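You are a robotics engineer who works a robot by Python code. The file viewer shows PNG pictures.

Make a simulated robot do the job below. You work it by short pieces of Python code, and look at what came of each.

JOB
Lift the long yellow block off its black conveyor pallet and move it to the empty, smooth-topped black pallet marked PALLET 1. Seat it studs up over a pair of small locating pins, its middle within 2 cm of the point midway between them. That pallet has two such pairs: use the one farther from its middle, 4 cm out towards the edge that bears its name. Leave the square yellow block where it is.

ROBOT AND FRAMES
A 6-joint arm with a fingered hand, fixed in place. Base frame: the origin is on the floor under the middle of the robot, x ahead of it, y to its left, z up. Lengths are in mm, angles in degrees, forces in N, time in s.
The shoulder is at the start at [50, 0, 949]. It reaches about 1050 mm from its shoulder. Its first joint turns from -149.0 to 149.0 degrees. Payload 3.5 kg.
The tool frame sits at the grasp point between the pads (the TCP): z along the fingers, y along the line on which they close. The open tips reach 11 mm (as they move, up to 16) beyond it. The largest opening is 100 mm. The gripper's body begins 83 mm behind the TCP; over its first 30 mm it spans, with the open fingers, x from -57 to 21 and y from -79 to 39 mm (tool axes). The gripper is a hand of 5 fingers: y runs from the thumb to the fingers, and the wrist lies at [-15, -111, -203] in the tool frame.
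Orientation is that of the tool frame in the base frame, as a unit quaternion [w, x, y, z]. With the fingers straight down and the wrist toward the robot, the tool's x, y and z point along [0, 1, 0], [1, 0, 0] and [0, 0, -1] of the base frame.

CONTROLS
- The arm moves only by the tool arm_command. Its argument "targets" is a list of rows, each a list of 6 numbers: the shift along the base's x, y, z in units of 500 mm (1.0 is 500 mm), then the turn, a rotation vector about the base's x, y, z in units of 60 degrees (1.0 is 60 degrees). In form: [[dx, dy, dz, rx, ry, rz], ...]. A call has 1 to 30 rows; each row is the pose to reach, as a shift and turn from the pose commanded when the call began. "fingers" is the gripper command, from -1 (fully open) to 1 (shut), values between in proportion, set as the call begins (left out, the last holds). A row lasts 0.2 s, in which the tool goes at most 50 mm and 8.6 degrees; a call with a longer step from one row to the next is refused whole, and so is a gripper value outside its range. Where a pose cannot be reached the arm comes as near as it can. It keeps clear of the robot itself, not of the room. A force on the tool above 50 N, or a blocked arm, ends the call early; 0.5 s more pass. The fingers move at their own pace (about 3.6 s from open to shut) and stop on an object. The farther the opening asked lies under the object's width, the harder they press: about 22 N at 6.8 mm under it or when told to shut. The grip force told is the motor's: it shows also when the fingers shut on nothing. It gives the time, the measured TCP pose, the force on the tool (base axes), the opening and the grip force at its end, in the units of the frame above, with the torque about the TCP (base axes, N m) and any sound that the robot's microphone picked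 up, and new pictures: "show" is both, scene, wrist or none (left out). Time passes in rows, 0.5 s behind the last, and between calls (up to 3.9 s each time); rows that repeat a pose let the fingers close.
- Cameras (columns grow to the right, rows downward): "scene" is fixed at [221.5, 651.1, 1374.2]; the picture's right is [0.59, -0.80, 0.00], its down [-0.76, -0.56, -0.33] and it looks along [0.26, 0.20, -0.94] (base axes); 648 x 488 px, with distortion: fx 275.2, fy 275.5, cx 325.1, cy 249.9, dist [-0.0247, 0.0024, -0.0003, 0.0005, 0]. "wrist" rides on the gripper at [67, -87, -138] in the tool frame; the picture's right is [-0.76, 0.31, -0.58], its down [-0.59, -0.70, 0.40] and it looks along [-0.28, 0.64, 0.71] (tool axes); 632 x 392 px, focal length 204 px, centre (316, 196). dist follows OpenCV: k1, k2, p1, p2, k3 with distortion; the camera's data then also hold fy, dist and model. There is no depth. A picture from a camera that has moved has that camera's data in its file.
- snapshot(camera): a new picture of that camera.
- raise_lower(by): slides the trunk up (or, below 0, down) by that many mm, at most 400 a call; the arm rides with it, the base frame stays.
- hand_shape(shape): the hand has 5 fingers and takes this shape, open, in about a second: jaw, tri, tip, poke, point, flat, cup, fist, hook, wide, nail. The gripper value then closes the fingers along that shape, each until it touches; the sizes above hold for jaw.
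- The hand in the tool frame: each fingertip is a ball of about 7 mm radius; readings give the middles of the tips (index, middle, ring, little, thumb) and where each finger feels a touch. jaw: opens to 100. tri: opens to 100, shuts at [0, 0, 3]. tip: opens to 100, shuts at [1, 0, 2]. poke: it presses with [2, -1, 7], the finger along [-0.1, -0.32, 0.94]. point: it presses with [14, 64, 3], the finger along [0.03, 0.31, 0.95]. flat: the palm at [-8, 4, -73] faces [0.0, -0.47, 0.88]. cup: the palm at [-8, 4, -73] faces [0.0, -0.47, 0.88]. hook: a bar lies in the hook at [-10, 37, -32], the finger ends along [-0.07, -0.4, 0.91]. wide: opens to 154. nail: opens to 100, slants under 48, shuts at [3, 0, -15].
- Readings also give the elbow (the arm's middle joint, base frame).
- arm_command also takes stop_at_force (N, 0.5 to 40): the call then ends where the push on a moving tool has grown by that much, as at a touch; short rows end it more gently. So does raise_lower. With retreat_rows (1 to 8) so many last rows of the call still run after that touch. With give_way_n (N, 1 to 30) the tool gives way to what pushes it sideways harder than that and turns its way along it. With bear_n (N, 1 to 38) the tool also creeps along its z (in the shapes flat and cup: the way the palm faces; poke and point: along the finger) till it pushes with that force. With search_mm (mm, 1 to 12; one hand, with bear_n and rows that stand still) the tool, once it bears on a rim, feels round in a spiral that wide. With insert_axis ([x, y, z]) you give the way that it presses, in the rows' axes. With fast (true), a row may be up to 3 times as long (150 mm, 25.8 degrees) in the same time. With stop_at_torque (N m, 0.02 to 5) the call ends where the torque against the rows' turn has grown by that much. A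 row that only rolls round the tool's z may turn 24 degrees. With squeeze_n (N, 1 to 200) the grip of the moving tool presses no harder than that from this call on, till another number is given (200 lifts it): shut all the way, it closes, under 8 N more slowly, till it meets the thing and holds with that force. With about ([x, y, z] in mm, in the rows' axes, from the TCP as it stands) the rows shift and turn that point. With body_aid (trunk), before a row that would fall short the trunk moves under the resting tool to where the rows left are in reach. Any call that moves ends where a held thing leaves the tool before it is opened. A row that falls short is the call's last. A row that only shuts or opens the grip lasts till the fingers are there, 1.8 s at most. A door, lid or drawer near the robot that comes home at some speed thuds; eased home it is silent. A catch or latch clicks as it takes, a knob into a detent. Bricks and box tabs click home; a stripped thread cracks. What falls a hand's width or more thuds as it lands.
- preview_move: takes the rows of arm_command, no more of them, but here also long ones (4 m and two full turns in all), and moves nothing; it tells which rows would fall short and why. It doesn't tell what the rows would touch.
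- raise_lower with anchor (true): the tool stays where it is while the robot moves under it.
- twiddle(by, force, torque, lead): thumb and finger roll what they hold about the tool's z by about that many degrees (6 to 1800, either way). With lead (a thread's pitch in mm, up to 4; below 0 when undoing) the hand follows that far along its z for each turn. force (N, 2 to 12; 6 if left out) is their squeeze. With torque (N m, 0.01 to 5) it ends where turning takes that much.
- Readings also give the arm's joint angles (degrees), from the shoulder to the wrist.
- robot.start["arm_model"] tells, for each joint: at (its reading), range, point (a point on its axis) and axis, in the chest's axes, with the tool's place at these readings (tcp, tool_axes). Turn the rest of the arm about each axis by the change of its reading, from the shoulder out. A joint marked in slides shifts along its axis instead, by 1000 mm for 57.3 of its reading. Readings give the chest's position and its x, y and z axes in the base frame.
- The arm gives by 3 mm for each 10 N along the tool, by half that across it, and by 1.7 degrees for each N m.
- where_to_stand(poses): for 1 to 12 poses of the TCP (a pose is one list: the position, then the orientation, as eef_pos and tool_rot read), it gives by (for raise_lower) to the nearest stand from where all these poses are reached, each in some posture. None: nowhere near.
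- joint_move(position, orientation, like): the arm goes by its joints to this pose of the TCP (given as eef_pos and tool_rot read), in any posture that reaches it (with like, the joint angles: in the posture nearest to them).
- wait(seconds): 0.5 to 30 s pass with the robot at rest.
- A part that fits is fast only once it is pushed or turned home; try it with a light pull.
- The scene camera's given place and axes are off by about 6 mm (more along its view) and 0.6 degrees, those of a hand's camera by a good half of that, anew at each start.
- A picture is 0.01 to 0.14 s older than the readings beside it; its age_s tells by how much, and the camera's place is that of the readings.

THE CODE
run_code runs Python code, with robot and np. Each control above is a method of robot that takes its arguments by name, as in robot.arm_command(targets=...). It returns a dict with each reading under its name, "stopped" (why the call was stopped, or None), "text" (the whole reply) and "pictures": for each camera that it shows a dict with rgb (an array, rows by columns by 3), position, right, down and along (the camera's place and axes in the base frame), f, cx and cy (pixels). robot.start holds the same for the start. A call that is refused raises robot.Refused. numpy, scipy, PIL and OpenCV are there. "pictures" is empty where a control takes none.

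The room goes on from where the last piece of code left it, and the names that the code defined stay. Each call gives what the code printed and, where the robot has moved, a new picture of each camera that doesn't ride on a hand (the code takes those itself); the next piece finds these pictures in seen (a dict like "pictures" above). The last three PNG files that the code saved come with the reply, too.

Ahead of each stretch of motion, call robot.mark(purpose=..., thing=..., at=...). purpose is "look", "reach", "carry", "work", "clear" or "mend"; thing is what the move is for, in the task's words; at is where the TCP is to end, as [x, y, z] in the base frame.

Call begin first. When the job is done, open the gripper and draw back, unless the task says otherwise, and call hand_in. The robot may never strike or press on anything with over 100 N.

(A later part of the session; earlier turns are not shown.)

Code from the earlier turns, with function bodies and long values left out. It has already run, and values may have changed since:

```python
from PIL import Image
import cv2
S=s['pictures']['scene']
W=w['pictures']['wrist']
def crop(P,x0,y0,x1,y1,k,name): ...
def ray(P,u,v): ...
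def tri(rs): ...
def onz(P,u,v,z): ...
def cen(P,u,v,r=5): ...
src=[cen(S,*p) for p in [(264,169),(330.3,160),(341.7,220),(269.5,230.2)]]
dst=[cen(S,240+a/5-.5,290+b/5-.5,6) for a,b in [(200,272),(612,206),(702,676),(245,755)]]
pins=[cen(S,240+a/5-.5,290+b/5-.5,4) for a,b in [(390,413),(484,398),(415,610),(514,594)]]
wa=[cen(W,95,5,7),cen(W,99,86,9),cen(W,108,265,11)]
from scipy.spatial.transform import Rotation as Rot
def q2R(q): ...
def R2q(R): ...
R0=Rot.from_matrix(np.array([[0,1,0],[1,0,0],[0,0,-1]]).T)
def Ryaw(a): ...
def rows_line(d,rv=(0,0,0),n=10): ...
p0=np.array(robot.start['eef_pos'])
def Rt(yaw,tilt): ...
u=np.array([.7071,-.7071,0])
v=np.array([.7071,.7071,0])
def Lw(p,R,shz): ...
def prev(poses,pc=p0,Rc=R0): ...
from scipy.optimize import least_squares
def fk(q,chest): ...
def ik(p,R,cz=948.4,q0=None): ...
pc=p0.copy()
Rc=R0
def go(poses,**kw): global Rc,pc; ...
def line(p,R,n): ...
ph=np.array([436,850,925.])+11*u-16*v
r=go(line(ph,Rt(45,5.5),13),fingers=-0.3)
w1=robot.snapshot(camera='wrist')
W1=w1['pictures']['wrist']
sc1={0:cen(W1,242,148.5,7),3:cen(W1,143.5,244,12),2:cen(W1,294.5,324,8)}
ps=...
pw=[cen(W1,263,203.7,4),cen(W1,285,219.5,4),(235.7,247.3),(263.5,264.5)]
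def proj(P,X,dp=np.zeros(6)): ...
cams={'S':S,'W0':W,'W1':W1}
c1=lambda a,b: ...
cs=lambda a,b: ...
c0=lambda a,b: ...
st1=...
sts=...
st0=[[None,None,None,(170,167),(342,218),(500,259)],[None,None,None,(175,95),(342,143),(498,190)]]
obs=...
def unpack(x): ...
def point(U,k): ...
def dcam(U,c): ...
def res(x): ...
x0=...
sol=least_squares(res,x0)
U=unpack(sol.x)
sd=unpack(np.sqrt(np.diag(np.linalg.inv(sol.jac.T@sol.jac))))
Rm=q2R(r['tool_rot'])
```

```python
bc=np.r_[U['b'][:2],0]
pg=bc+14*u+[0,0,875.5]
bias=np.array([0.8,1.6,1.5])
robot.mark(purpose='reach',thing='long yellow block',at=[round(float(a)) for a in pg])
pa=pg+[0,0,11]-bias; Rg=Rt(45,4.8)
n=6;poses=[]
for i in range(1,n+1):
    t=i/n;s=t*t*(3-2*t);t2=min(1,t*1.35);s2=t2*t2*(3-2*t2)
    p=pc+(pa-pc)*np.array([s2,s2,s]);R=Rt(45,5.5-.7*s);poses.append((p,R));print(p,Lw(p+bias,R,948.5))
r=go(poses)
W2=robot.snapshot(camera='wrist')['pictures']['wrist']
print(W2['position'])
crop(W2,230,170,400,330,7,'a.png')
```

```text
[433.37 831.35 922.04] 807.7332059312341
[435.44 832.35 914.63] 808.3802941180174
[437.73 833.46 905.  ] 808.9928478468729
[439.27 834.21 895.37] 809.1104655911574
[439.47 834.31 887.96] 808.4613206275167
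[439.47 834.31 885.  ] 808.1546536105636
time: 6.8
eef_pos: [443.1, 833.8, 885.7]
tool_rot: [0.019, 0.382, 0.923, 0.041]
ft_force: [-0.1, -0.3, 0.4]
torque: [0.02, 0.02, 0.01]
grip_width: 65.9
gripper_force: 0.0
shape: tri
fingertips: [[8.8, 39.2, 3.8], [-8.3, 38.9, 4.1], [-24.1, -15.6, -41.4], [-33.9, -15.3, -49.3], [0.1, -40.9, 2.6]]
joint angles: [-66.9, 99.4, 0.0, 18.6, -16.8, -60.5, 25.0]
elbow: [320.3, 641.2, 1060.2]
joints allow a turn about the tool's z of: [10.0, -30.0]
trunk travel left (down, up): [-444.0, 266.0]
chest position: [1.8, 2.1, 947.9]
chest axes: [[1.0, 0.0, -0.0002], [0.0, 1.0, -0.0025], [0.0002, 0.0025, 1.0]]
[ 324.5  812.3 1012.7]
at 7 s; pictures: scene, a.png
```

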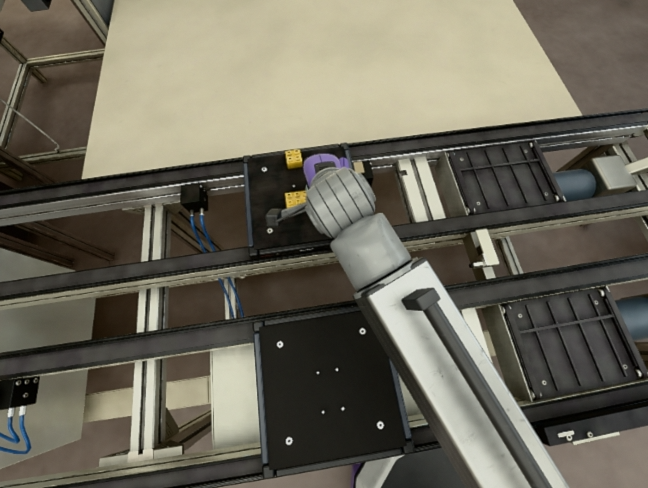

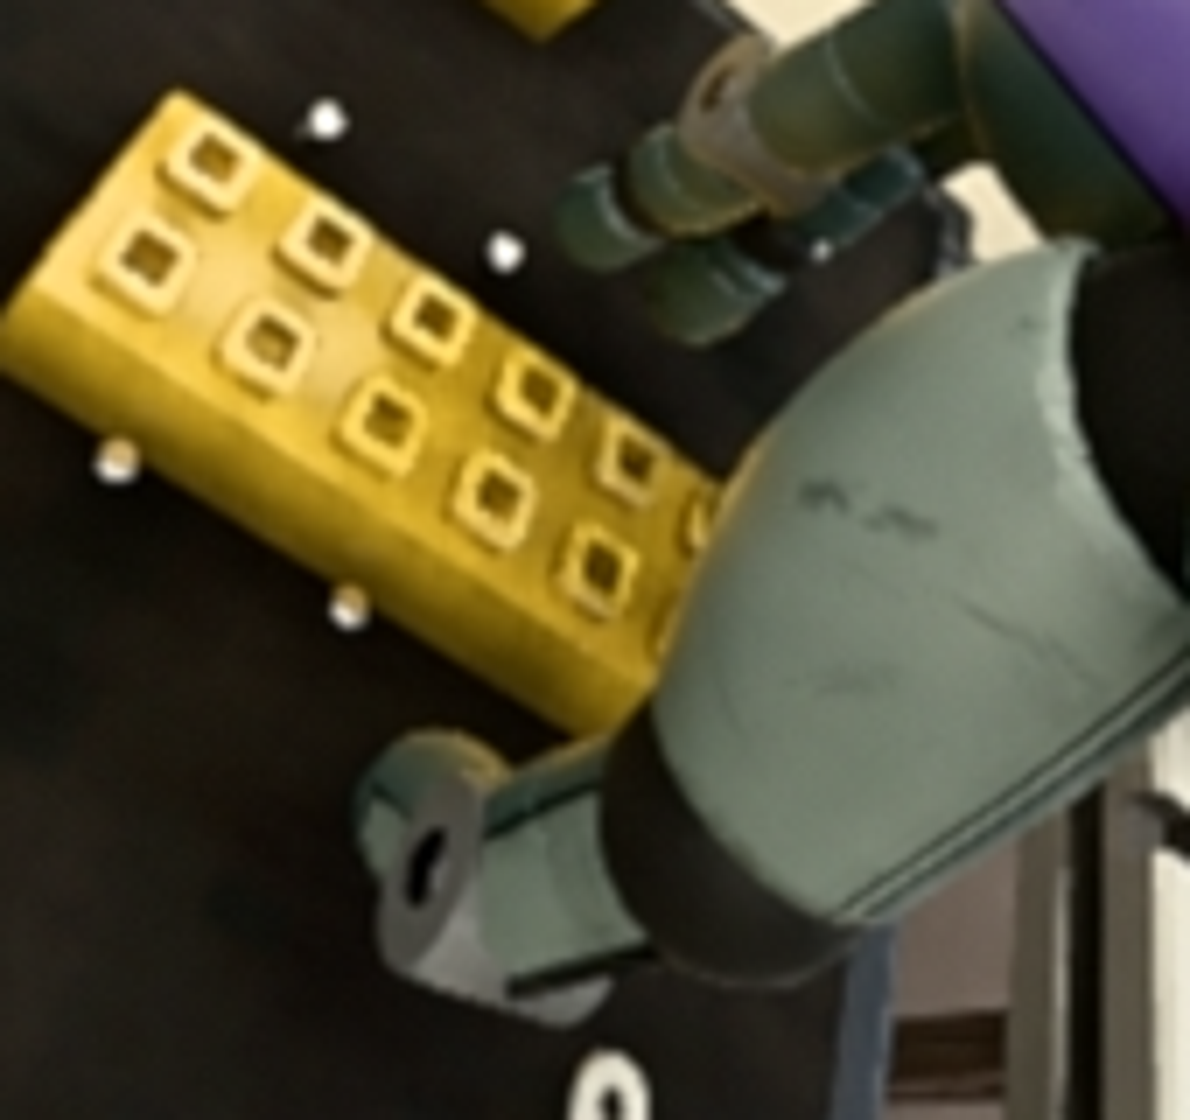

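```python
cams['W2']=W2
c2=lambda a,b:(230+a/7-.5,170+b/7-.5)
st2=[[(149,260),(271,343),(386,422),(496,497),(601,569)],[(214,161),(326,241),(433,317),(536,391),(634,461)]]
for j in range(2):
    for i in range(5): obs.append(('W2',('st',i,j),c2(*st2[j][i]),.4))
for i,p in enumerate([(326,120),(505,252),(117,461),(349,608)]): obs.append(('W2',('p',i),c2(*p),.4))
obs.append(('W2',('c',-1,1,1),c2(175,88),.7))
for i in (0,3):
    g=proj(W2,point(U,('s',i)),U['dw']);c=cen(W2,*g,13 if i==3 else 8);print(g,c);obs.append(('W2',('s',i),c,.3))
sol=least_squares(res,np.r_[sol.x,np.zeros(6)]);U=unpack(sol.x);sd=unpack(np.sqrt(np.diag(np.linalg.inv(sol.jac.T@sol.jac))))
print(sol.cost*2,len(sol.fun))
for k in U: print(k,U[k],'+-',sd[k] if k in('z','hp','b') else '')
Rm=q2R(r['tool_rot'])
im=np.array(Image.open('a.png'))
for t in r['fingertips']:
    X=np.array(r['eef_pos'])+Rm.apply(t);g=proj(W2,X,U['dw']);d=X-np.r_[U['b'][:2],U['z']];print(d@u,d@v,d[2])
    rad=7*204/((X-W2['position'])@W2['along'])
    cv2.circle(im,(int((g[0]+.5-230)*7),int((g[1]+.5-170)*7)),int(rad*7),(255,0,0),1)
Image.fromarray(im).save('b.png')
```

```text
[251.07 123.34] (np.float64(250.38795987818887), np.float64(124.80557990903529))
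[132.67 225.41] (np.float64(132.26111256696018), np.float64(227.94963685442858))
25.786393769088235 204
ds [ 1.41  2.16  8.51  0.04  0.16 -0.26] +- 
dw [ 1.7  -0.8   0.52  0.07  0.09  0.15] +- 
z 858.914046378298 +- 3.209830522428755
hp 4.599474126266292 +- 0.7097523025712338
s [[435.08 973.9 ]
 [538.61 869.86]
 [435.01 766.84]
 [331.66 870.51]
 [176.23 717.35]
 [279.92 613.6 ]
 [175.36 509.1 ]
 [ 71.23 613.75]] +- 
p [[438.44 893.8 ]
 [461.24 871.11]
 [396.51 851.59]
 [419.02 828.78]
 [179.24 636.97]
 [202.01 613.95]
 [136.83 594.94]
 [159.76 571.97]] +- 
b [431.46 845.65 -44.96  16.05  22.04  97.12  32.37  18.68] +- [2.82 1.95 0.28 0.14 0.48 0.87 0.75 0.72]
shot [[ 0.15  0.22 -0.05  0.    0.01  0.02]
 [-0.23  0.4   0.28  0.02  0.03  0.06]
 [ 0.31 -0.73 -0.2  -0.01 -0.02 -0.04]] +- 
7.795991156403154 39.227222546776346 26.504760696444805
24.89704174113462 38.96270769463683 26.243054317274982
40.56983674255978 -19.41257405329672 66.69994379066975
50.34023861190609 -19.822357842744612 74.63149410345261
16.552075668476963 -40.649986910716684 20.506548884204562
at 7 s; pictures: b.png
```

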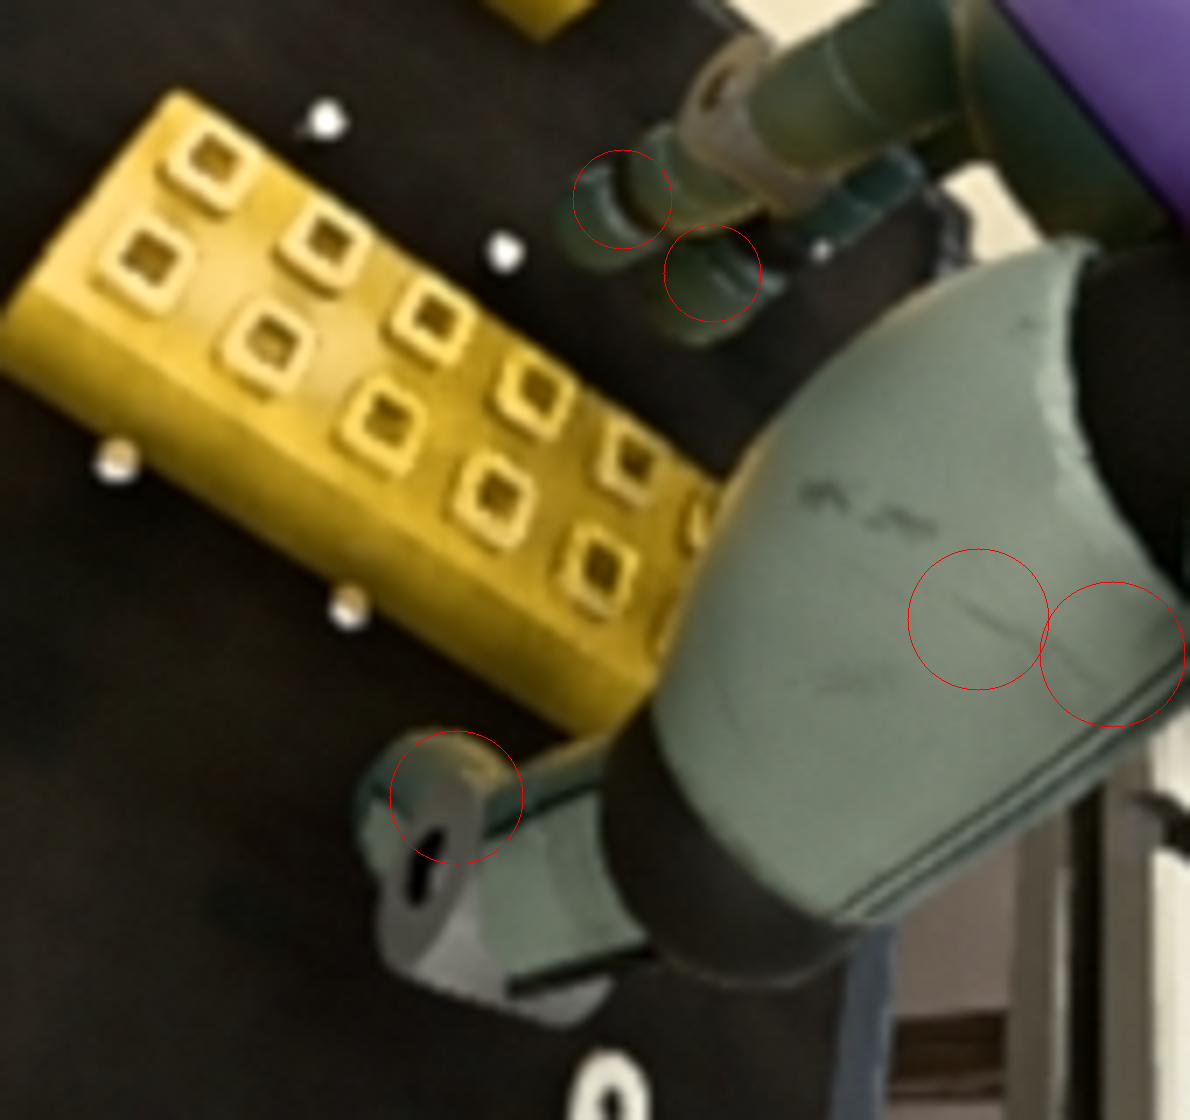

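```python
r=go([(pc+np.array([.3,.7,-11.5])*k,Rc) for k in (.33,.66,.88,1)],fingers=-0.05,stop_at_force=3)
W3=robot.snapshot(camera='wrist')['pictures']['wrist']
crop(W3,220,160,400,330,7,'a.png')
```

```text
time: 8.0
eef_pos: [441.5, 834.5, 875.9]
tool_rot: [0.019, 0.382, 0.923, 0.041]
ft_force: [-0.1, -0.5, -0.8]
torque: [0.01, 0.01, 0.0]
grip_width: 38.4
gripper_force: 17.0
shape: tri
fingertips: [[7.7, 24.9, 3.2], [-9.2, 24.7, 1.7], [-23.0, -17.4, -45.0], [-31.9, -17.2, -54.1], [1.0, -17.8, -0.3]]
touch: [[8.4, 20.0, 1.9], [-9.2, 19.2, 1.6], -, -, [0.5, -10.7, 1.4]]
joint angles: [-67.0, 98.8, 0.0, 18.6, -16.9, -60.0, 25.3]
elbow: [321.7, 639.4, 1058.2]
joints allow a turn about the tool's z of: [10.0, -40.0]
trunk travel left (down, up): [-444.0, 266.0]
chest position: [1.8, 2.1, 947.8]
chest axes: [[1.0, 0.0, -0.0002], [0.0, 1.0, -0.0025], [0.0002, 0.0025, 1.0]]
stopped in row 4: the force on the tool changed by as much as was asked; the commanded pose now lies on the row's line, as far along as the tool got
at 8 s; pictures: scene, a.png
```

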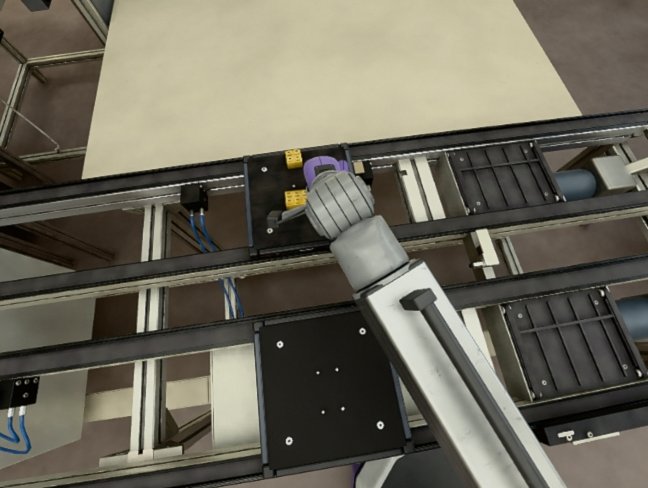

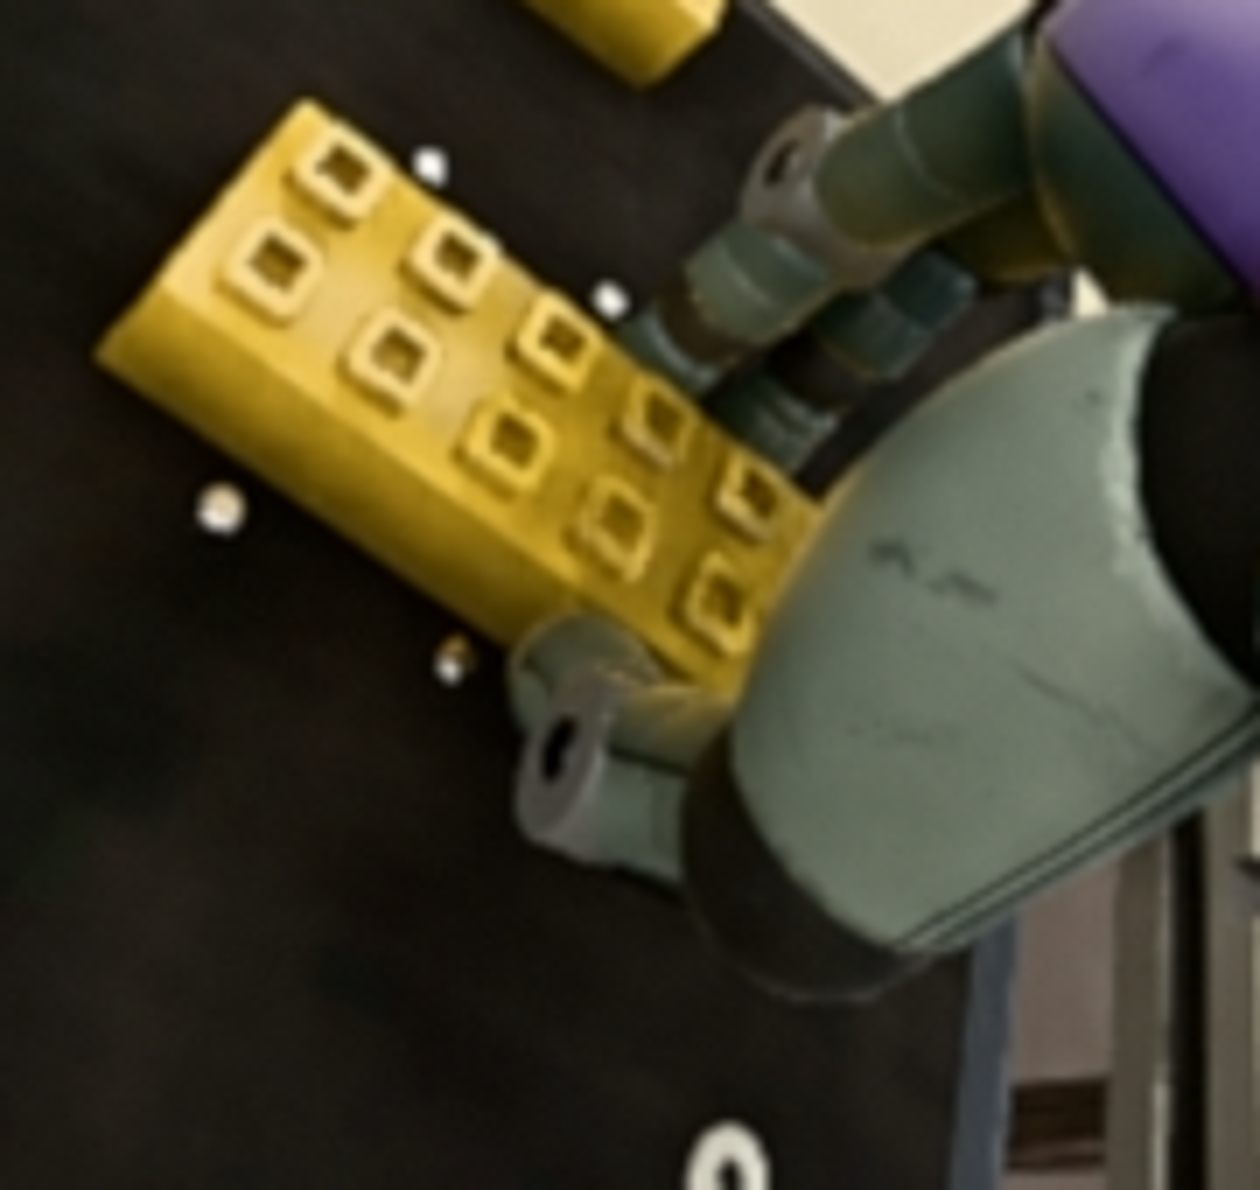

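```python
r3=r
c3=lambda a,b:(220+a/7-.5,160+b/7-.5)
def blockfit(P,pts,x0):
    def f(x):
        R=Rot.from_euler('ZYX',x[3:],degrees=True)
        return np.concatenate([proj(P,x[:3]+R.apply(k),U['dw'])-np.array(uv) for k,uv in pts])
    s=least_squares(f,x0);print('rms',np.sqrt((s.fun**2).mean()),'sd',.35*np.sqrt(np.diag(np.linalg.inv(s.jac.T@s.jac))));return s.x
stud=lambda i,j:np.array([(i-2.5)*16.05,(j-.5)*16.05,22.04])
cor=lambda a,b,c:np.array([a*48.56,b*16.18,c*18.68])
st3=[[(275,266),(397,357),(511,442),(618,523),(721,601)],[(345,171),(457,258),(562,341),(661,419),(757,494)]]
pts=[(stud(i,j),c3(*st3[j][i])) for j in range(2) for i in range(5)]+[(cor(-1,-1,0),c3(92,357)),(cor(-1,1,1),c3(303,95)),(cor(-1,-1,1),c3(160,282))]
b3=blockfit(W3,pts,[432,846,859,-45,0,0]);print(b3)
Rm=q2R(r['tool_rot']);print(Rm.inv().apply(b3[:3]-r['eef_pos']))
for i,p in enumerate([(430,165),(609,301),(221,509),(453,661)]): print(proj(W3,point(U,('p',i)),U['dw']),c3(*p))
for t in r['fingertips']:
    X=np.array(r['eef_pos'])+Rm.apply(t);print(X,Rot.from_euler('ZYX',b3[3:],degrees=True).inv().apply(X-b3[:3]))
W3b=robot.snapshot(camera='wrist')['pictures']['wrist'];print(W3['position'],W3b['position'])
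crop(W3b,220,160,400,330,7,'a.png')
```

```text
rms 0.18987050657395912 sd [0.38 0.26 0.37 0.35 0.47 0.66]
[434.09 848.6  861.1  -46.17   0.99   0.88]
[15.26  3.38 15.11]
[279.87 183.98] (280.92857142857144, 183.07142857142858)
[305.59 203.41] (306.5, 202.5)
[250.01 233.16] (251.07142857142858, 232.21428571428572)
[283.67 254.99] (284.2142857142857, 253.92857142857144)
[453.79 857.69 874.93] [ 6.85 20.72 13.63]
[465.5  845.51 876.47] [23.71 20.76 15.46]
[442.54 803.23 919.23] [ 37.56 -24.41  59.17]
[448.37 796.52 928.35] [ 46.28 -24.71  68.45]
[428.25 822.64 874.59] [ 14.44 -21.97  14.08]
[ 324.4  813.4 1006.9] [ 324.3  812.9 1006.8]
at 8 s; pictures: a.png
```

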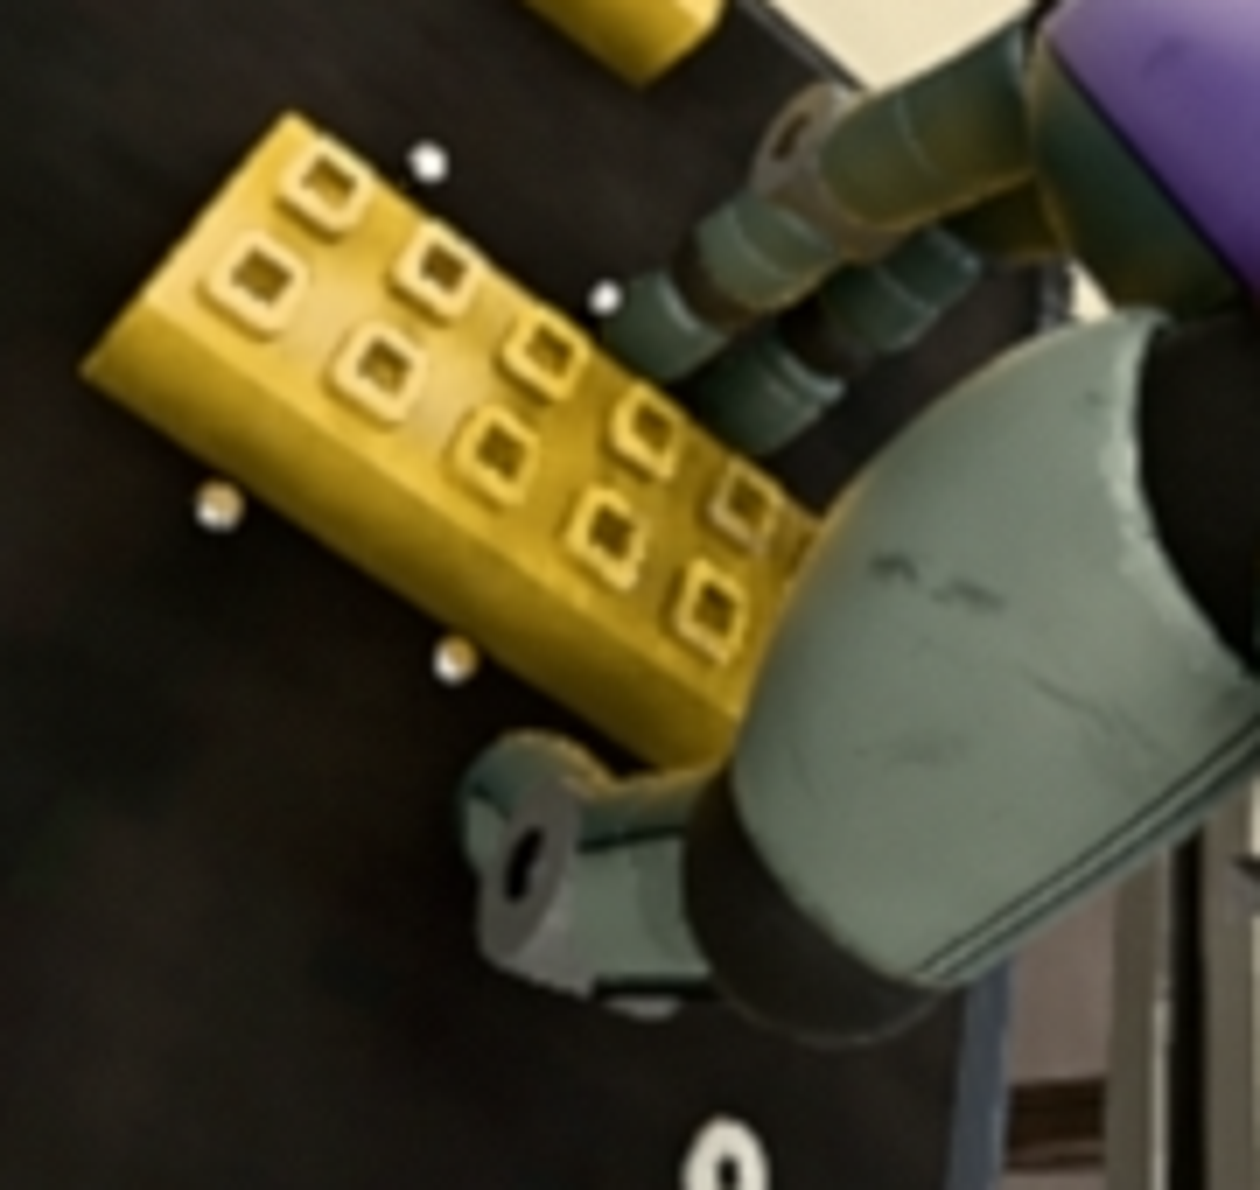

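```python
st=[[(261,282),(384,371),(500,454),(609,533),(713,608)],[(331,186),(443,271),(549,353),(650,429),(748,503)]]
pts=[(stud(i,j),c3(*st[j][i])) for j in range(2) for i in range(5)]+[(cor(-1,-1,0),c3(78,372)),(cor(-1,1,1),c3(288,110)),(cor(-1,-1,1),c3(145,297))]
print(blockfit(W3b,pts,b3))
r=go([(pc+np.array([0,0,-3])*k,Rc) for k in (.5,1)],stop_at_force=3)
r=go([(pc,Rc)],fingers=1,squeeze_n=16)
W4=robot.snapshot(camera='wrist')['pictures']['wrist']
crop(W4,220,160,400,330,7,'a.png')
```

```text
rms 0.17384174370592848 sd [0.37 0.26 0.37 0.34 0.48 0.66]
[432.94 847.12 859.71 -45.87   0.43   0.13]
time: 9.6
eef_pos: [442.3, 833.7, 877.0]
tool_rot: [0.019, 0.382, 0.923, 0.04]
ft_force: [-1.1, -1.7, 0.7]
torque: [0.0, 0.03, 0.01]
grip_width: 53.2
gripper_force: 0.1
shape: tri
fingertips: [[8.7, 33.5, 3.6], [-8.8, 33.6, 3.9], [-22.9, -16.9, -40.9], [-33.2, -16.0, -49.0], [0.0, -34.3, 3.2]]
touch: [-, -, -, -, [3.9, -37.3, 11.8]]
joint angles: [-66.9, 98.8, 0.0, 18.5, -16.8, -60.0, 25.2]
elbow: [322.5, 640.9, 1055.2]
joints allow a turn about the tool's z of: [10.0, -40.0]
trunk travel left (down, up): [-444.0, 266.0]
chest position: [1.7, 2.0, 947.9]
chest axes: [[1.0, 0.0, -0.0001], [0.0, 1.0, -0.0024], [0.0001, 0.0024, 1.0]]
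stopped in row 2: the force on the tool changed by as much as was asked; the commanded pose now lies on the row's line, as far along as the tool got
time: 11.7
eef_pos: [442.3, 833.8, 876.7]
tool_rot: [0.019, 0.382, 0.923, 0.041]
ft_force: [-0.5, 0.8, -0.1]
mean force: [-0.14, 0.06, 0.31]
torque: [-0.02, 0.04, -0.01]
grip_width: 26.1
gripper_force: 15.9
shape: tri
fingertips: [[9.4, 19.5, 4.6], [-8.8, 17.9, 3.3], [-23.0, -17.5, -47.3], [-32.6, -18.4, -56.8], [0.0, -22.8, 2.1]]
touch: [[8.9, 14.0, 3.4], [-8.3, 13.5, 2.9], -, -, [-0.5, -17.2, 3.3]]
joint angles: [-66.9, 98.8, 0.0, 18.5, -16.9, -60.0, 25.2]
elbow: [323.1, 638.1, 1054.1]
joints allow a turn about the tool's z of: [10.0, -40.0]
trunk travel left (down, up): [-444.0, 266.0]
chest position: [1.8, 2.0, 947.9]
chest axes: [[1.0, 0.0, -0.0002], [0.0, 1.0, -0.0025], [0.0002, 0.0025, 1.0]]
at 12 s; pictures: scene, a.png
```

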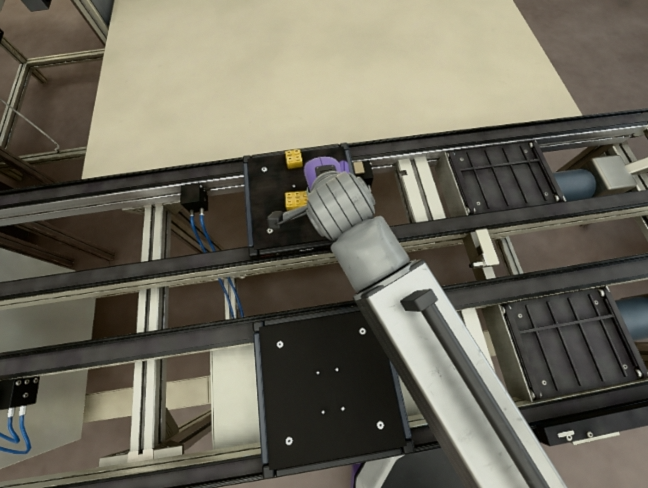

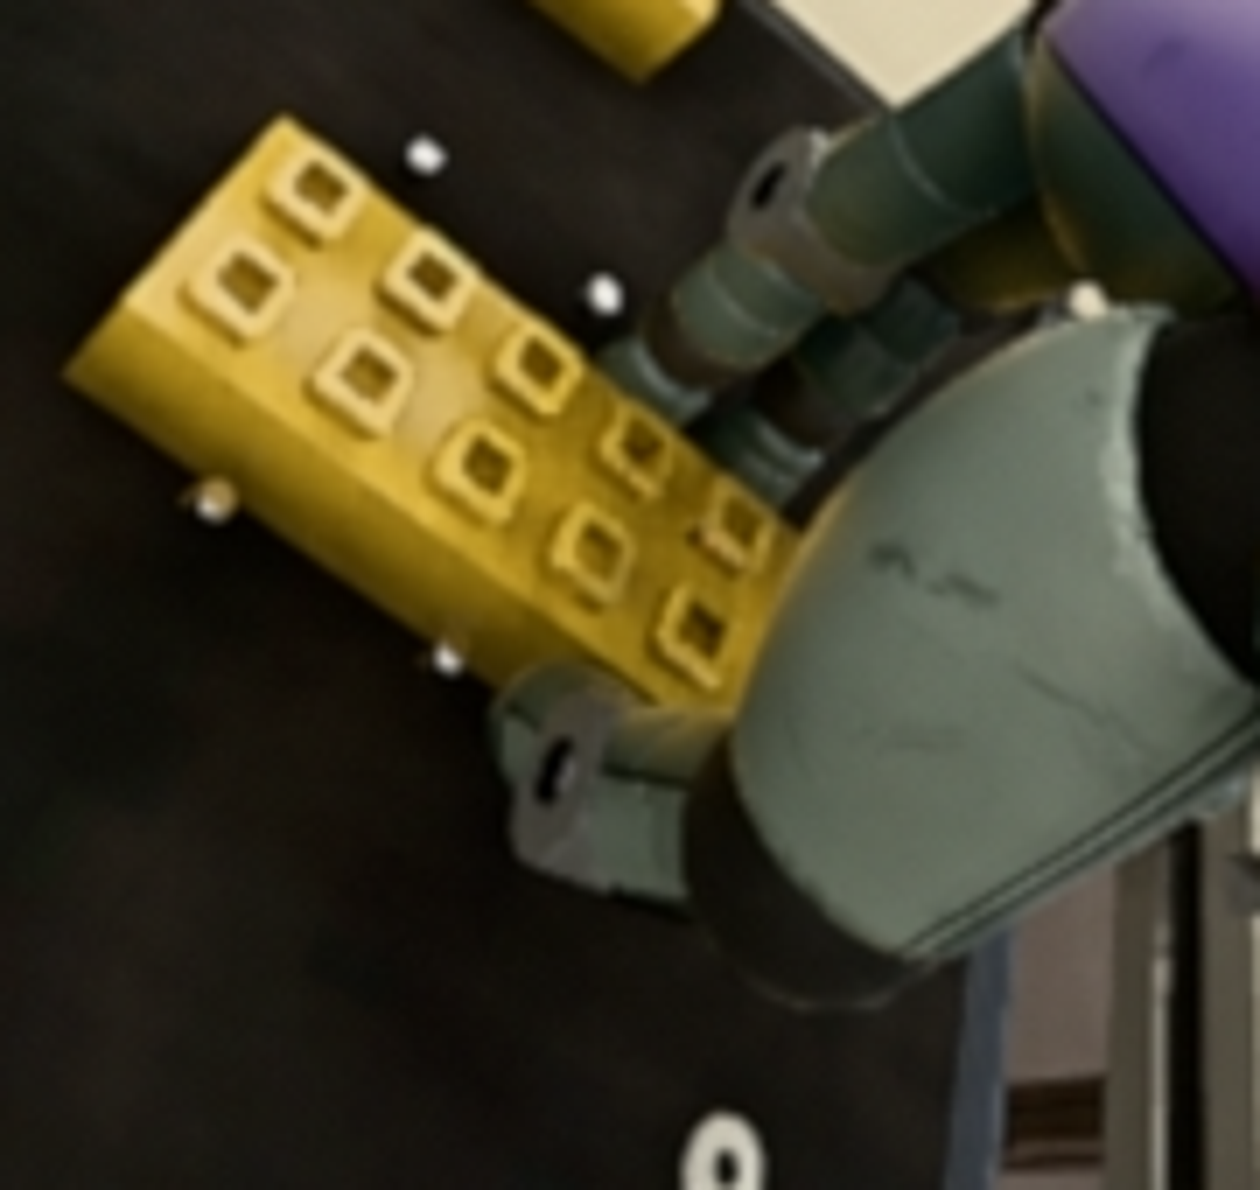

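```python
r4=r
st=[[(246,286),(370,379),(488,468),(598,549),(701,627)],[(321,190),(434,281),(542,366),(642,445),(737,520)]]
pts4=[(stud(i,j),c3(*st[j][i])) for j in range(2) for i in range(5)]+[(cor(-1,-1,0),c3(60,374)),(cor(-1,1,1),c3(282,112)),(cor(-1,-1,1),c3(125,299))]
b4=blockfit(W4,pts4,b3);print(b4)
Rm=q2R(r['tool_rot']);bt=Rm.inv().apply(b4[:3]-r['eef_pos']);print(bt)
print('sensor',tri([ray(S,377,243.5),ray(W,160,124)]))
tgt=np.r_[U['p'][6:].mean(0),U['z']]
Rb=Rot.from_euler('ZYX',b4[3:],degrees=True)
Rp=Rot.from_euler('z',-45-b4[3],degrees=True)*Rm
pp=tgt-Rp.apply(bt);print(tgt,pp,Lw(pp,Rp,948.4))
ph=pp+[0,0,45]
from scipy.interpolate import CubicSpline
# Bezier arc: straight up first, then across
C=np.array([pc,pc+[0,0,55]-4*v,pc+[0,0,70]-30*v,ph+[0,0,20]+80*v,ph])
from math import comb
tt=np.linspace(0,1,400);B=sum(comb(4,k)*(tt**k*(1-tt)**(4-k))[:,None]*C[k] for k in range(5))
al=np.r_[0,np.cumsum(np.linalg.norm(np.diff(B,axis=0),axis=1))]
n=18;poses=[];rv=(Rp*Rc.inv()).as_rotvec()
for i in range(1,n+1):
    t=i/n;s=t*t*(3-2*t);p=np.array([np.interp(s*al[-1],al,B[:,k]) for k in range(3)]);R=Rot.from_rotvec(rv*s)*Rc;poses.append((p,R));print(p,round(Lw(p,R,948),1))
assert max(Lw(p,R,948) for p,R in poses)<811.5
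robot.mark(purpose='carry',thing='long yellow block',at=[round(float(a)) for a in pp])
r=go(poses)
W5=robot.snapshot(camera='wrist')['pictures']['wrist']
crop(W5,0,0,632,392,2,'a.png');crop(W5,200,160,380,330,7,'b.png')
```

```text
rms 0.18147226643457154 sd [0.36 0.25 0.36 0.34 0.47 0.65]
[430.32 844.46 859.05 -47.09   0.9    0.36]
[16.07 -2.51 17.44]
sensor (array([423.31, 680.87, 890.17]), [np.float64(1.82723537194874), np.float64(1.8272353719488634)])
[148.3  583.46 858.91] [160.66 573.24 876.57] 485.1675292967425
[442.08 833.48 880.67] 805.2
[440.87 832.3  891.02] 805.3
[435.93 827.62 905.86] 801.7
[423.65 816.23 919.12] 789.3
[405.75 799.79 927.6 ] 769.6
[384.55 780.41 932.77] 745.7
[361.21 759.1  935.8 ] 719.1
[336.52 736.58 937.34] 691.1
[311.2  713.44 937.77] 662.5
[285.89 690.29 937.33] 634.2
[261.25 667.68 936.18] 607.0
[237.94 646.2  934.46] 581.6
[216.58 626.4  932.29] 558.6
[197.81 608.88 929.78] 538.5
[182.27 594.2  927.11] 521.9
[170.55 582.96 924.5 ] 509.3
[163.2  575.77 922.42] 501.2
[160.66 573.24 921.57] 498.4
time: 15.8
eef_pos: [161.1, 573.8, 922.8]
tool_rot: [0.016, 0.367, 0.929, 0.039]
ft_force: [-0.8, 0.5, 0.0]
torque: [-0.01, -0.05, 0.02]
grip_width: 26.1
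gripper_force: 15.5
shape: tri
fingertips: [[9.4, 19.5, 4.6], [-8.8, 17.9, 3.3], [-23.3, -20.0, -53.8], [-32.7, -16.4, -61.9], [0.0, -22.8, 2.1]]
touch: [[9.3, 13.2, 3.7], [-9.4, 12.8, 4.0], -, -, [-0.2, -18.4, 2.5]]
joint angles: [-85.7, 109.7, 0.0, 1.0, -25.5, -76.1, 37.5]
elbow: [79.3, 373.9, 1082.0]
joints allow a turn about the tool's z of: [70.0, -90.0]
trunk travel left (down, up): [-444.0, 266.0]
chest position: [1.2, 1.5, 947.9]
chest axes: [[1.0, 0.0, 0.0004], [0.0, 1.0, -0.0019], [-0.0004, 0.0019, 1.0]]
at 16 s; pictures: scene, a.png, b.png
```

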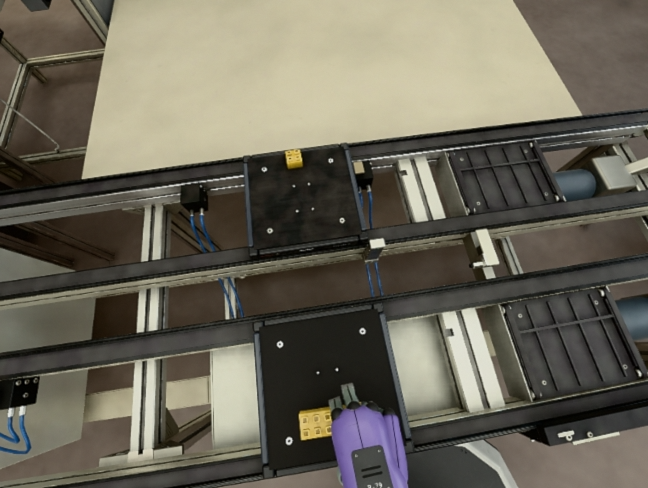

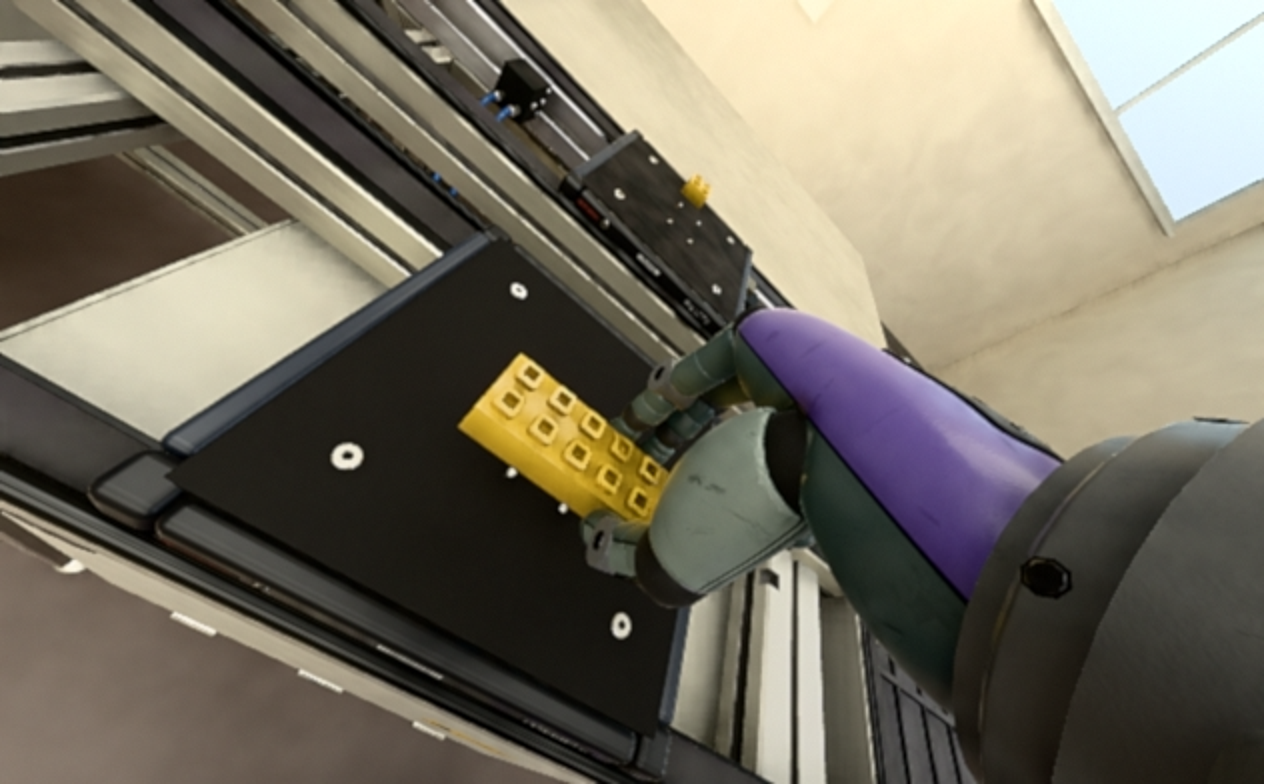

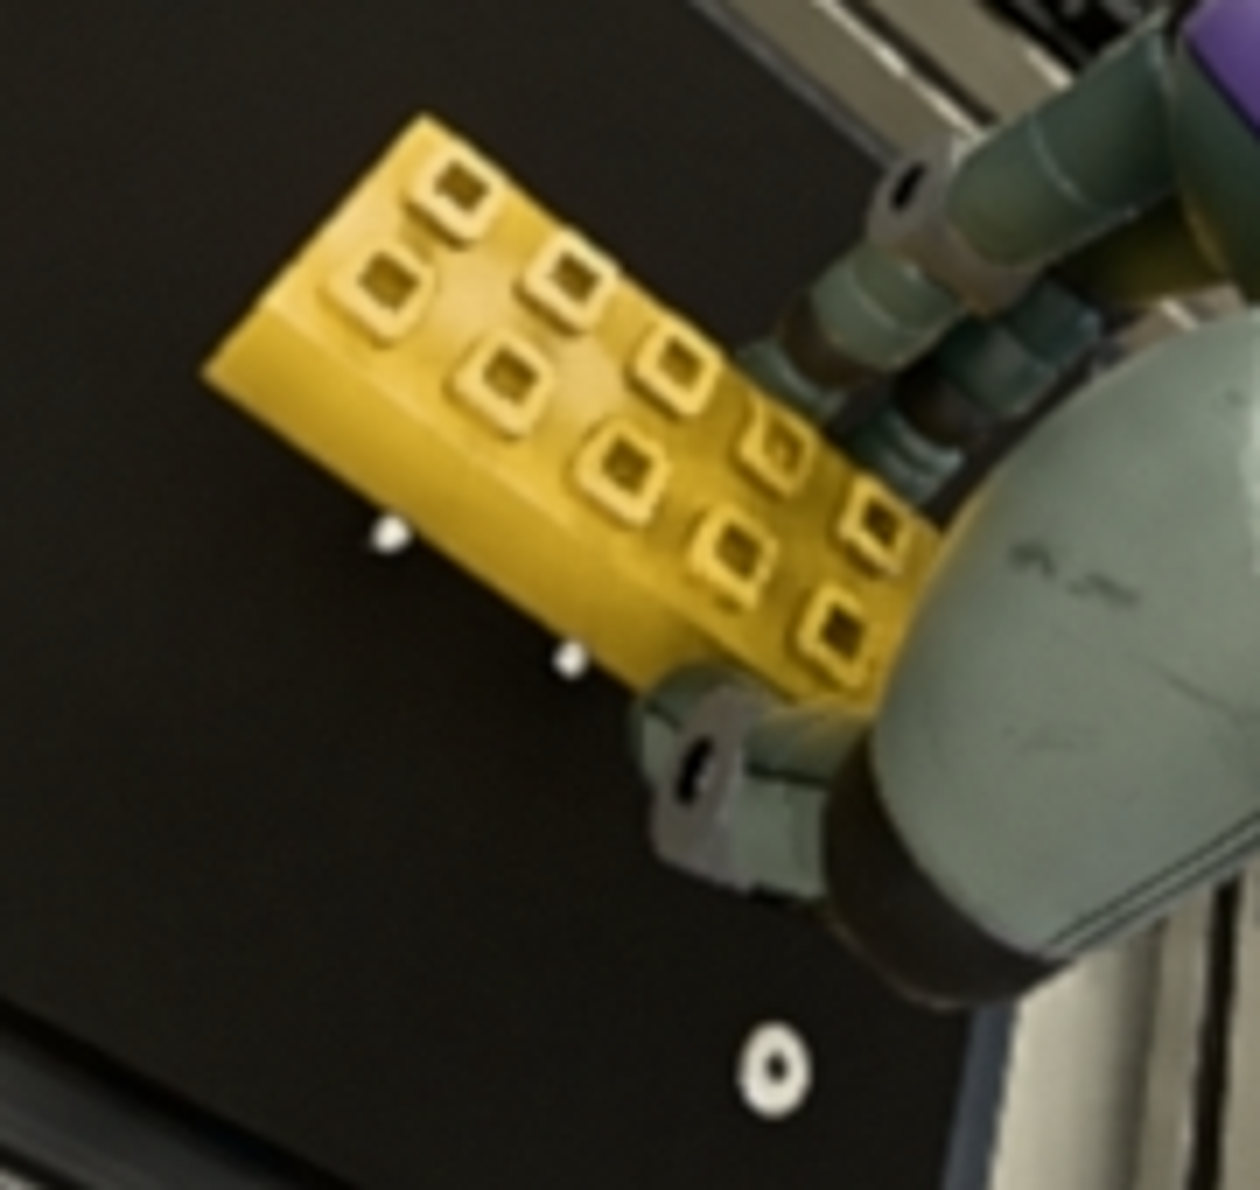

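```python
r5=r
W5=robot.snapshot(camera='wrist')['pictures']['wrist'];S5=robot.snapshot(camera='scene')['pictures']['scene']
print(W5['position'],np.array(r['eef_pos'])+q2R(r['tool_rot']).apply([67,-87,-138]))
cams['W3']=W5
for k,p,rr in [(('s',4),(259,145),7),(('s',7),(173,228),11),(('s',6),(310,312),9),(('s',0),(326,79.5),4),(('s',3),(309.5,96.5),4),(('s',2),(358,144),4)]:
    c=cen(W5,*p,rr);print(k,np.array(c),proj(W5,point(U,k),U['dw']));obs.append(('W3',k,c,.3))
c5=lambda a,b:(200+a/7-.5,160+b/7-.5)
for k,p in [(('p',6),(390,535)),(('p',7),(570,659))]:
    print(k,c5(*p),proj(W5,point(U,k),U['dw']));obs.append(('W3',k,c5(*p),.4))
sol=least_squares(res,np.r_[sol.x,np.zeros(6)]);U=unpack(sol.x)
print(sol.cost*2,len(sol.fun))
for k in U: print(k,U[k])
dw=U['dw'].copy();U['dw']=dw+U['shot'][3]
b5=blockfit(W5,pts4,np.r_[148,583,905,-45,0,0]);print(b5, U['p'][6:].mean(0))
U['dw']=dw
crop(S5,285,395,345,450,16,'a.png');crop(W5,170,305,330,392,8,'b.png')
R5=Rot.from_euler('ZYX',b5[3:],degrees=True)
im=np.array(Image.open('a.png'))
for i in range(3):
  for j in range(2):
    g=proj(S5,b5[:3]+R5.apply(stud(i,j)),U['ds']);cv2.circle(im,(int((g[0]+.5-285)*16),int((g[1]+.5-395)*16)),5,(255,0,0),1)
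Image.fromarray(im).save('a.png')
```

```text
[  44.5  547.2 1052.1] [  44.89  547.92 1052.91]
('s', 4) [258.9  144.94] [257.45 145.68]
('s', 7) [173.07 227.79] [167.66 230.95]
('s', 6) [310.16 312.56] [305.88 315.48]
('s', 0) [327.12  78.7 ] [326.63  79.55]
('s', 3) [309.07  96.65] [309.21  96.65]
('s', 2) [357.76 144.25] [357.92 144.49]
('p', 6) (255.21428571428572, 235.92857142857144) [251.48 238.18]
('p', 7) (280.92857142857144, 253.64285714285714) [277.6  255.86]
59.98933937316959 226
ds [ 1.21  2.87  9.26 -0.05  0.28 -0.1 ]
dw [ 0.59 -1.03 -1.77 -0.11 -0.07  0.15]
z 862.1210181045352
hp 4.557110708761868
s [[432.8  973.41]
 [535.72 870.17]
 [432.77 767.37]
 [329.97 870.15]
 [175.89 717.48]
 [279.2  614.89]
 [176.67 510.49]
 [ 72.58 614.93]]
p [[436.1  893.59]
 [458.81 871.08]
 [394.38 851.52]
 [416.79 828.9 ]
 [179.54 637.74]
 [202.2  615.  ]
 [137.73 595.98]
 [160.49 573.14]]
b [429.09 845.67 -44.83  15.95  21.86  96.49  32.1   18.64]
shot [[-0.21  0.06  0.13 -0.02  0.05  0.07]
 [ 0.15  0.31  0.03 -0.    0.02  0.09]
 [ 0.89 -1.   -0.54 -0.04 -0.04 -0.02]
 [-0.75  0.49  0.25  0.04 -0.05 -0.1 ]]
rms 0.1816532971073829 sd [0.35 0.26 0.36 0.34 0.47 0.65]
[146.54 583.42 906.11 -45.25   1.08   0.53] [149.11 584.56]
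at 16 s; pictures: b.png, a.png
```

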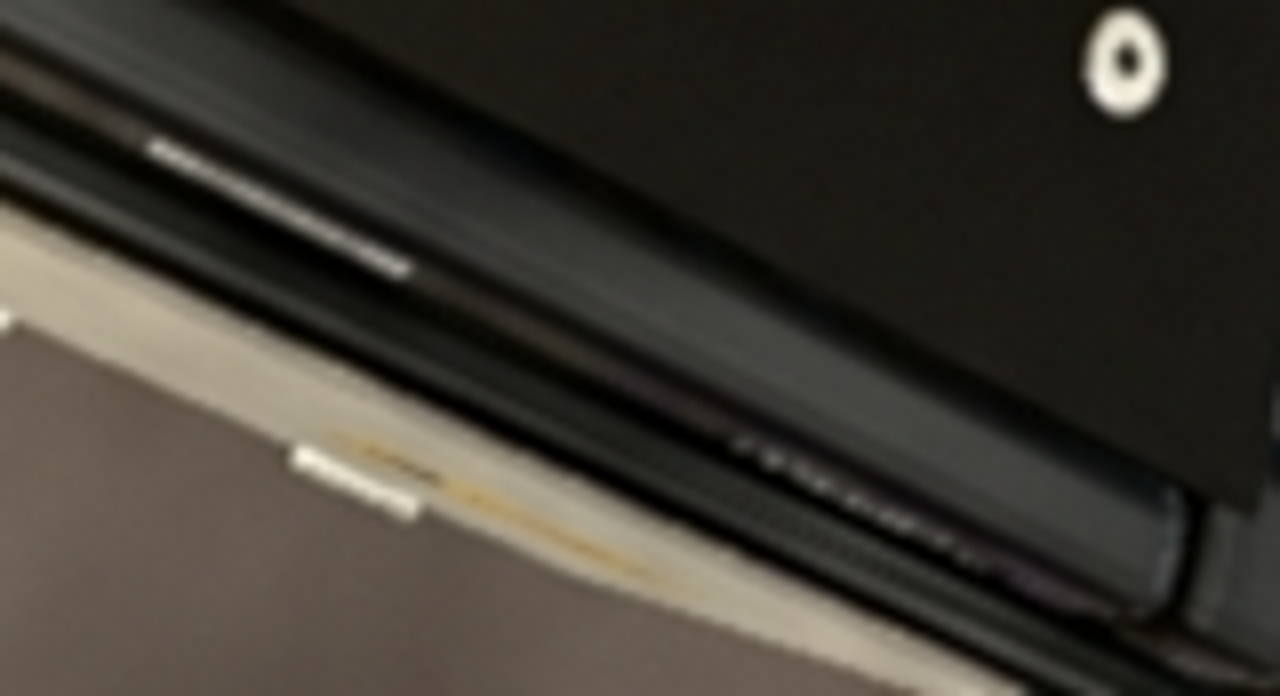

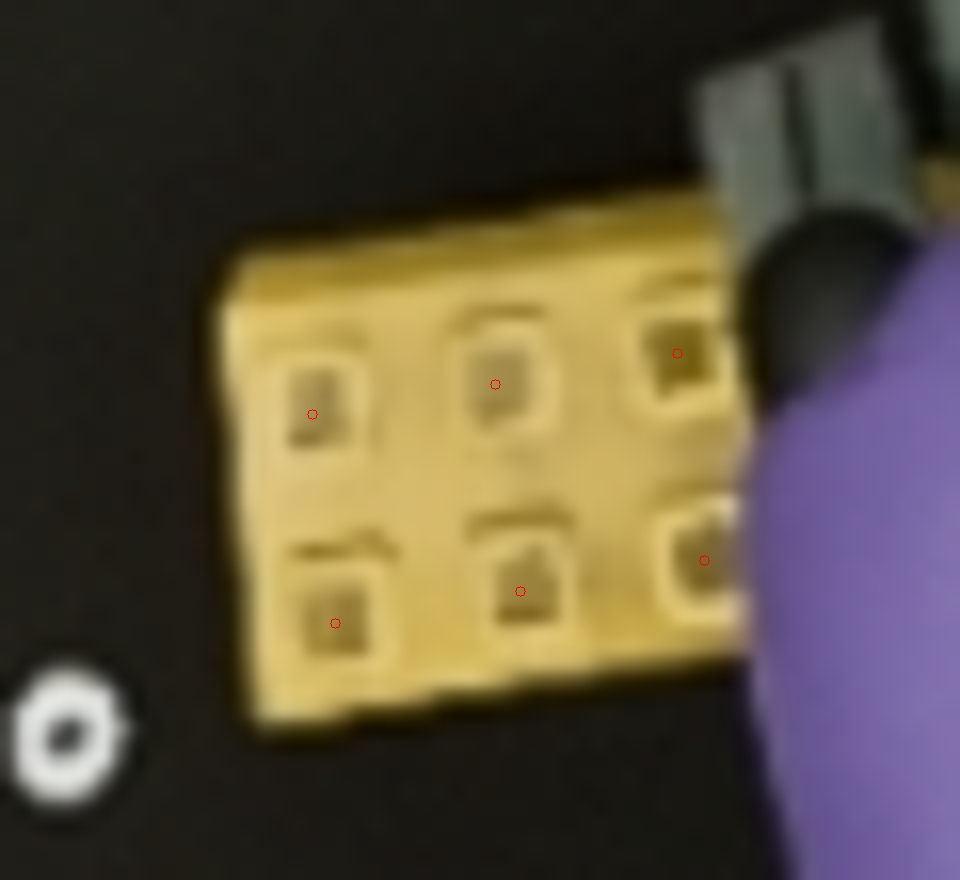

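```python
def res2(y):
    U=unpack(y[1:]);r=[]
    for c,k,uv,sg in obs:
        X=point(U,k)
        if k[0] in('s','p') and k[1]>=4: X=X+[0,0,y[0]]
        r.append((proj(cams[c],X,dcam(U,c))-np.array(uv))/sg)
    r+=[U['ds']/[4,4,6,.4,.4,.4],U['dw']/[2.2,2.2,3,.25,.25,.25],(U['shot']/[.8,.8,.8,.12,.12,.12]).ravel(),[(U['z']-862)/1.]]
    return np.concatenate(r)
sol2=least_squares(res2,np.r_[2,sol.x]);U=unpack(sol2.x[1:]);dz=sol2.x[0]
print(sol2.cost*2,dz)
for k in U: print(k,U[k])
dw=U['dw'].copy();U['dw']=dw+U['shot'][3]
_,_,_,pit,hs,Lb,Wb,Hb=U['b']
stud=lambda i,j:np.array([(i-2.5)*pit,(j-.5)*pit,hs]);cor=lambda a,b,c:np.array([a*Lb/2,b*Wb/2,c*Hb])
pts4=[(stud(i,j),c3(*st[j][i])) for j in range(2) for i in range(5)]+[(cor(-1,-1,0),c3(60,374)),(cor(-1,1,1),c3(282,112)),(cor(-1,-1,1),c3(125,299))]
b5=blockfit(W5,pts4,np.r_[148,583,905,-45,0,0]);print(b5, U['p'][6:].mean(0),U['z']+dz, 'pallet mid',U['s'][4:].mean(0))
U['dw']=dw
print(blockfit(W4,pts4,b4))
for a,b in((4,5),(7,6)): d=U['s'][b]-U['s'][a];print(np.degrees(np.arctan2(d[1],d[0])))
```

```text
51.2275953018624 3.0865621350745345
ds [ 1.78  3.79  7.55 -0.15  0.26 -0.14]
dw [ 1.91 -1.51 -1.74  0.02  0.06  0.12]
z 861.7539904447823
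hp 4.547159452682155
s [[433.74 973.75]
 [537.01 869.96]
 [433.57 767.04]
 [330.49 870.31]
 [175.73 716.23]
 [279.03 613.94]
 [176.46 510.35]
 [ 72.97 614.27]]
p [[437.03 893.68]
 [459.8  871.06]
 [395.18 851.51]
 [417.64 828.78]
 [179.49 636.98]
 [202.07 614.29]
 [137.74 595.38]
 [160.37 572.65]]
b [429.99 845.58 -44.92  16.01  22.01  96.82  32.21  18.72]
shot [[-0.23  0.24  0.16  0.01  0.02  0.04]
 [-0.01  0.35  0.18 -0.01  0.02  0.08]
 [ 0.59 -0.86 -0.37 -0.04 -0.03 -0.03]
 [-0.1   0.07 -0.1   0.04  0.   -0.06]]
rms 0.17598515685928812 sd [0.35 0.26 0.36 0.34 0.47 0.65]
[146.97 583.11 907.91 -45.22   1.16   0.35] [149.05 584.02] 864.8405525798569 pallet mid [176.05 613.7 ]
rms 0.17579230405857202 sd [0.36 0.25 0.36 0.34 0.47 0.65]
[428.72 844.38 861.48 -47.07   0.92   0.45]
-44.71846491297419
-45.11840683773669
at 16 s; pictures: none, as the robot has not moved
```

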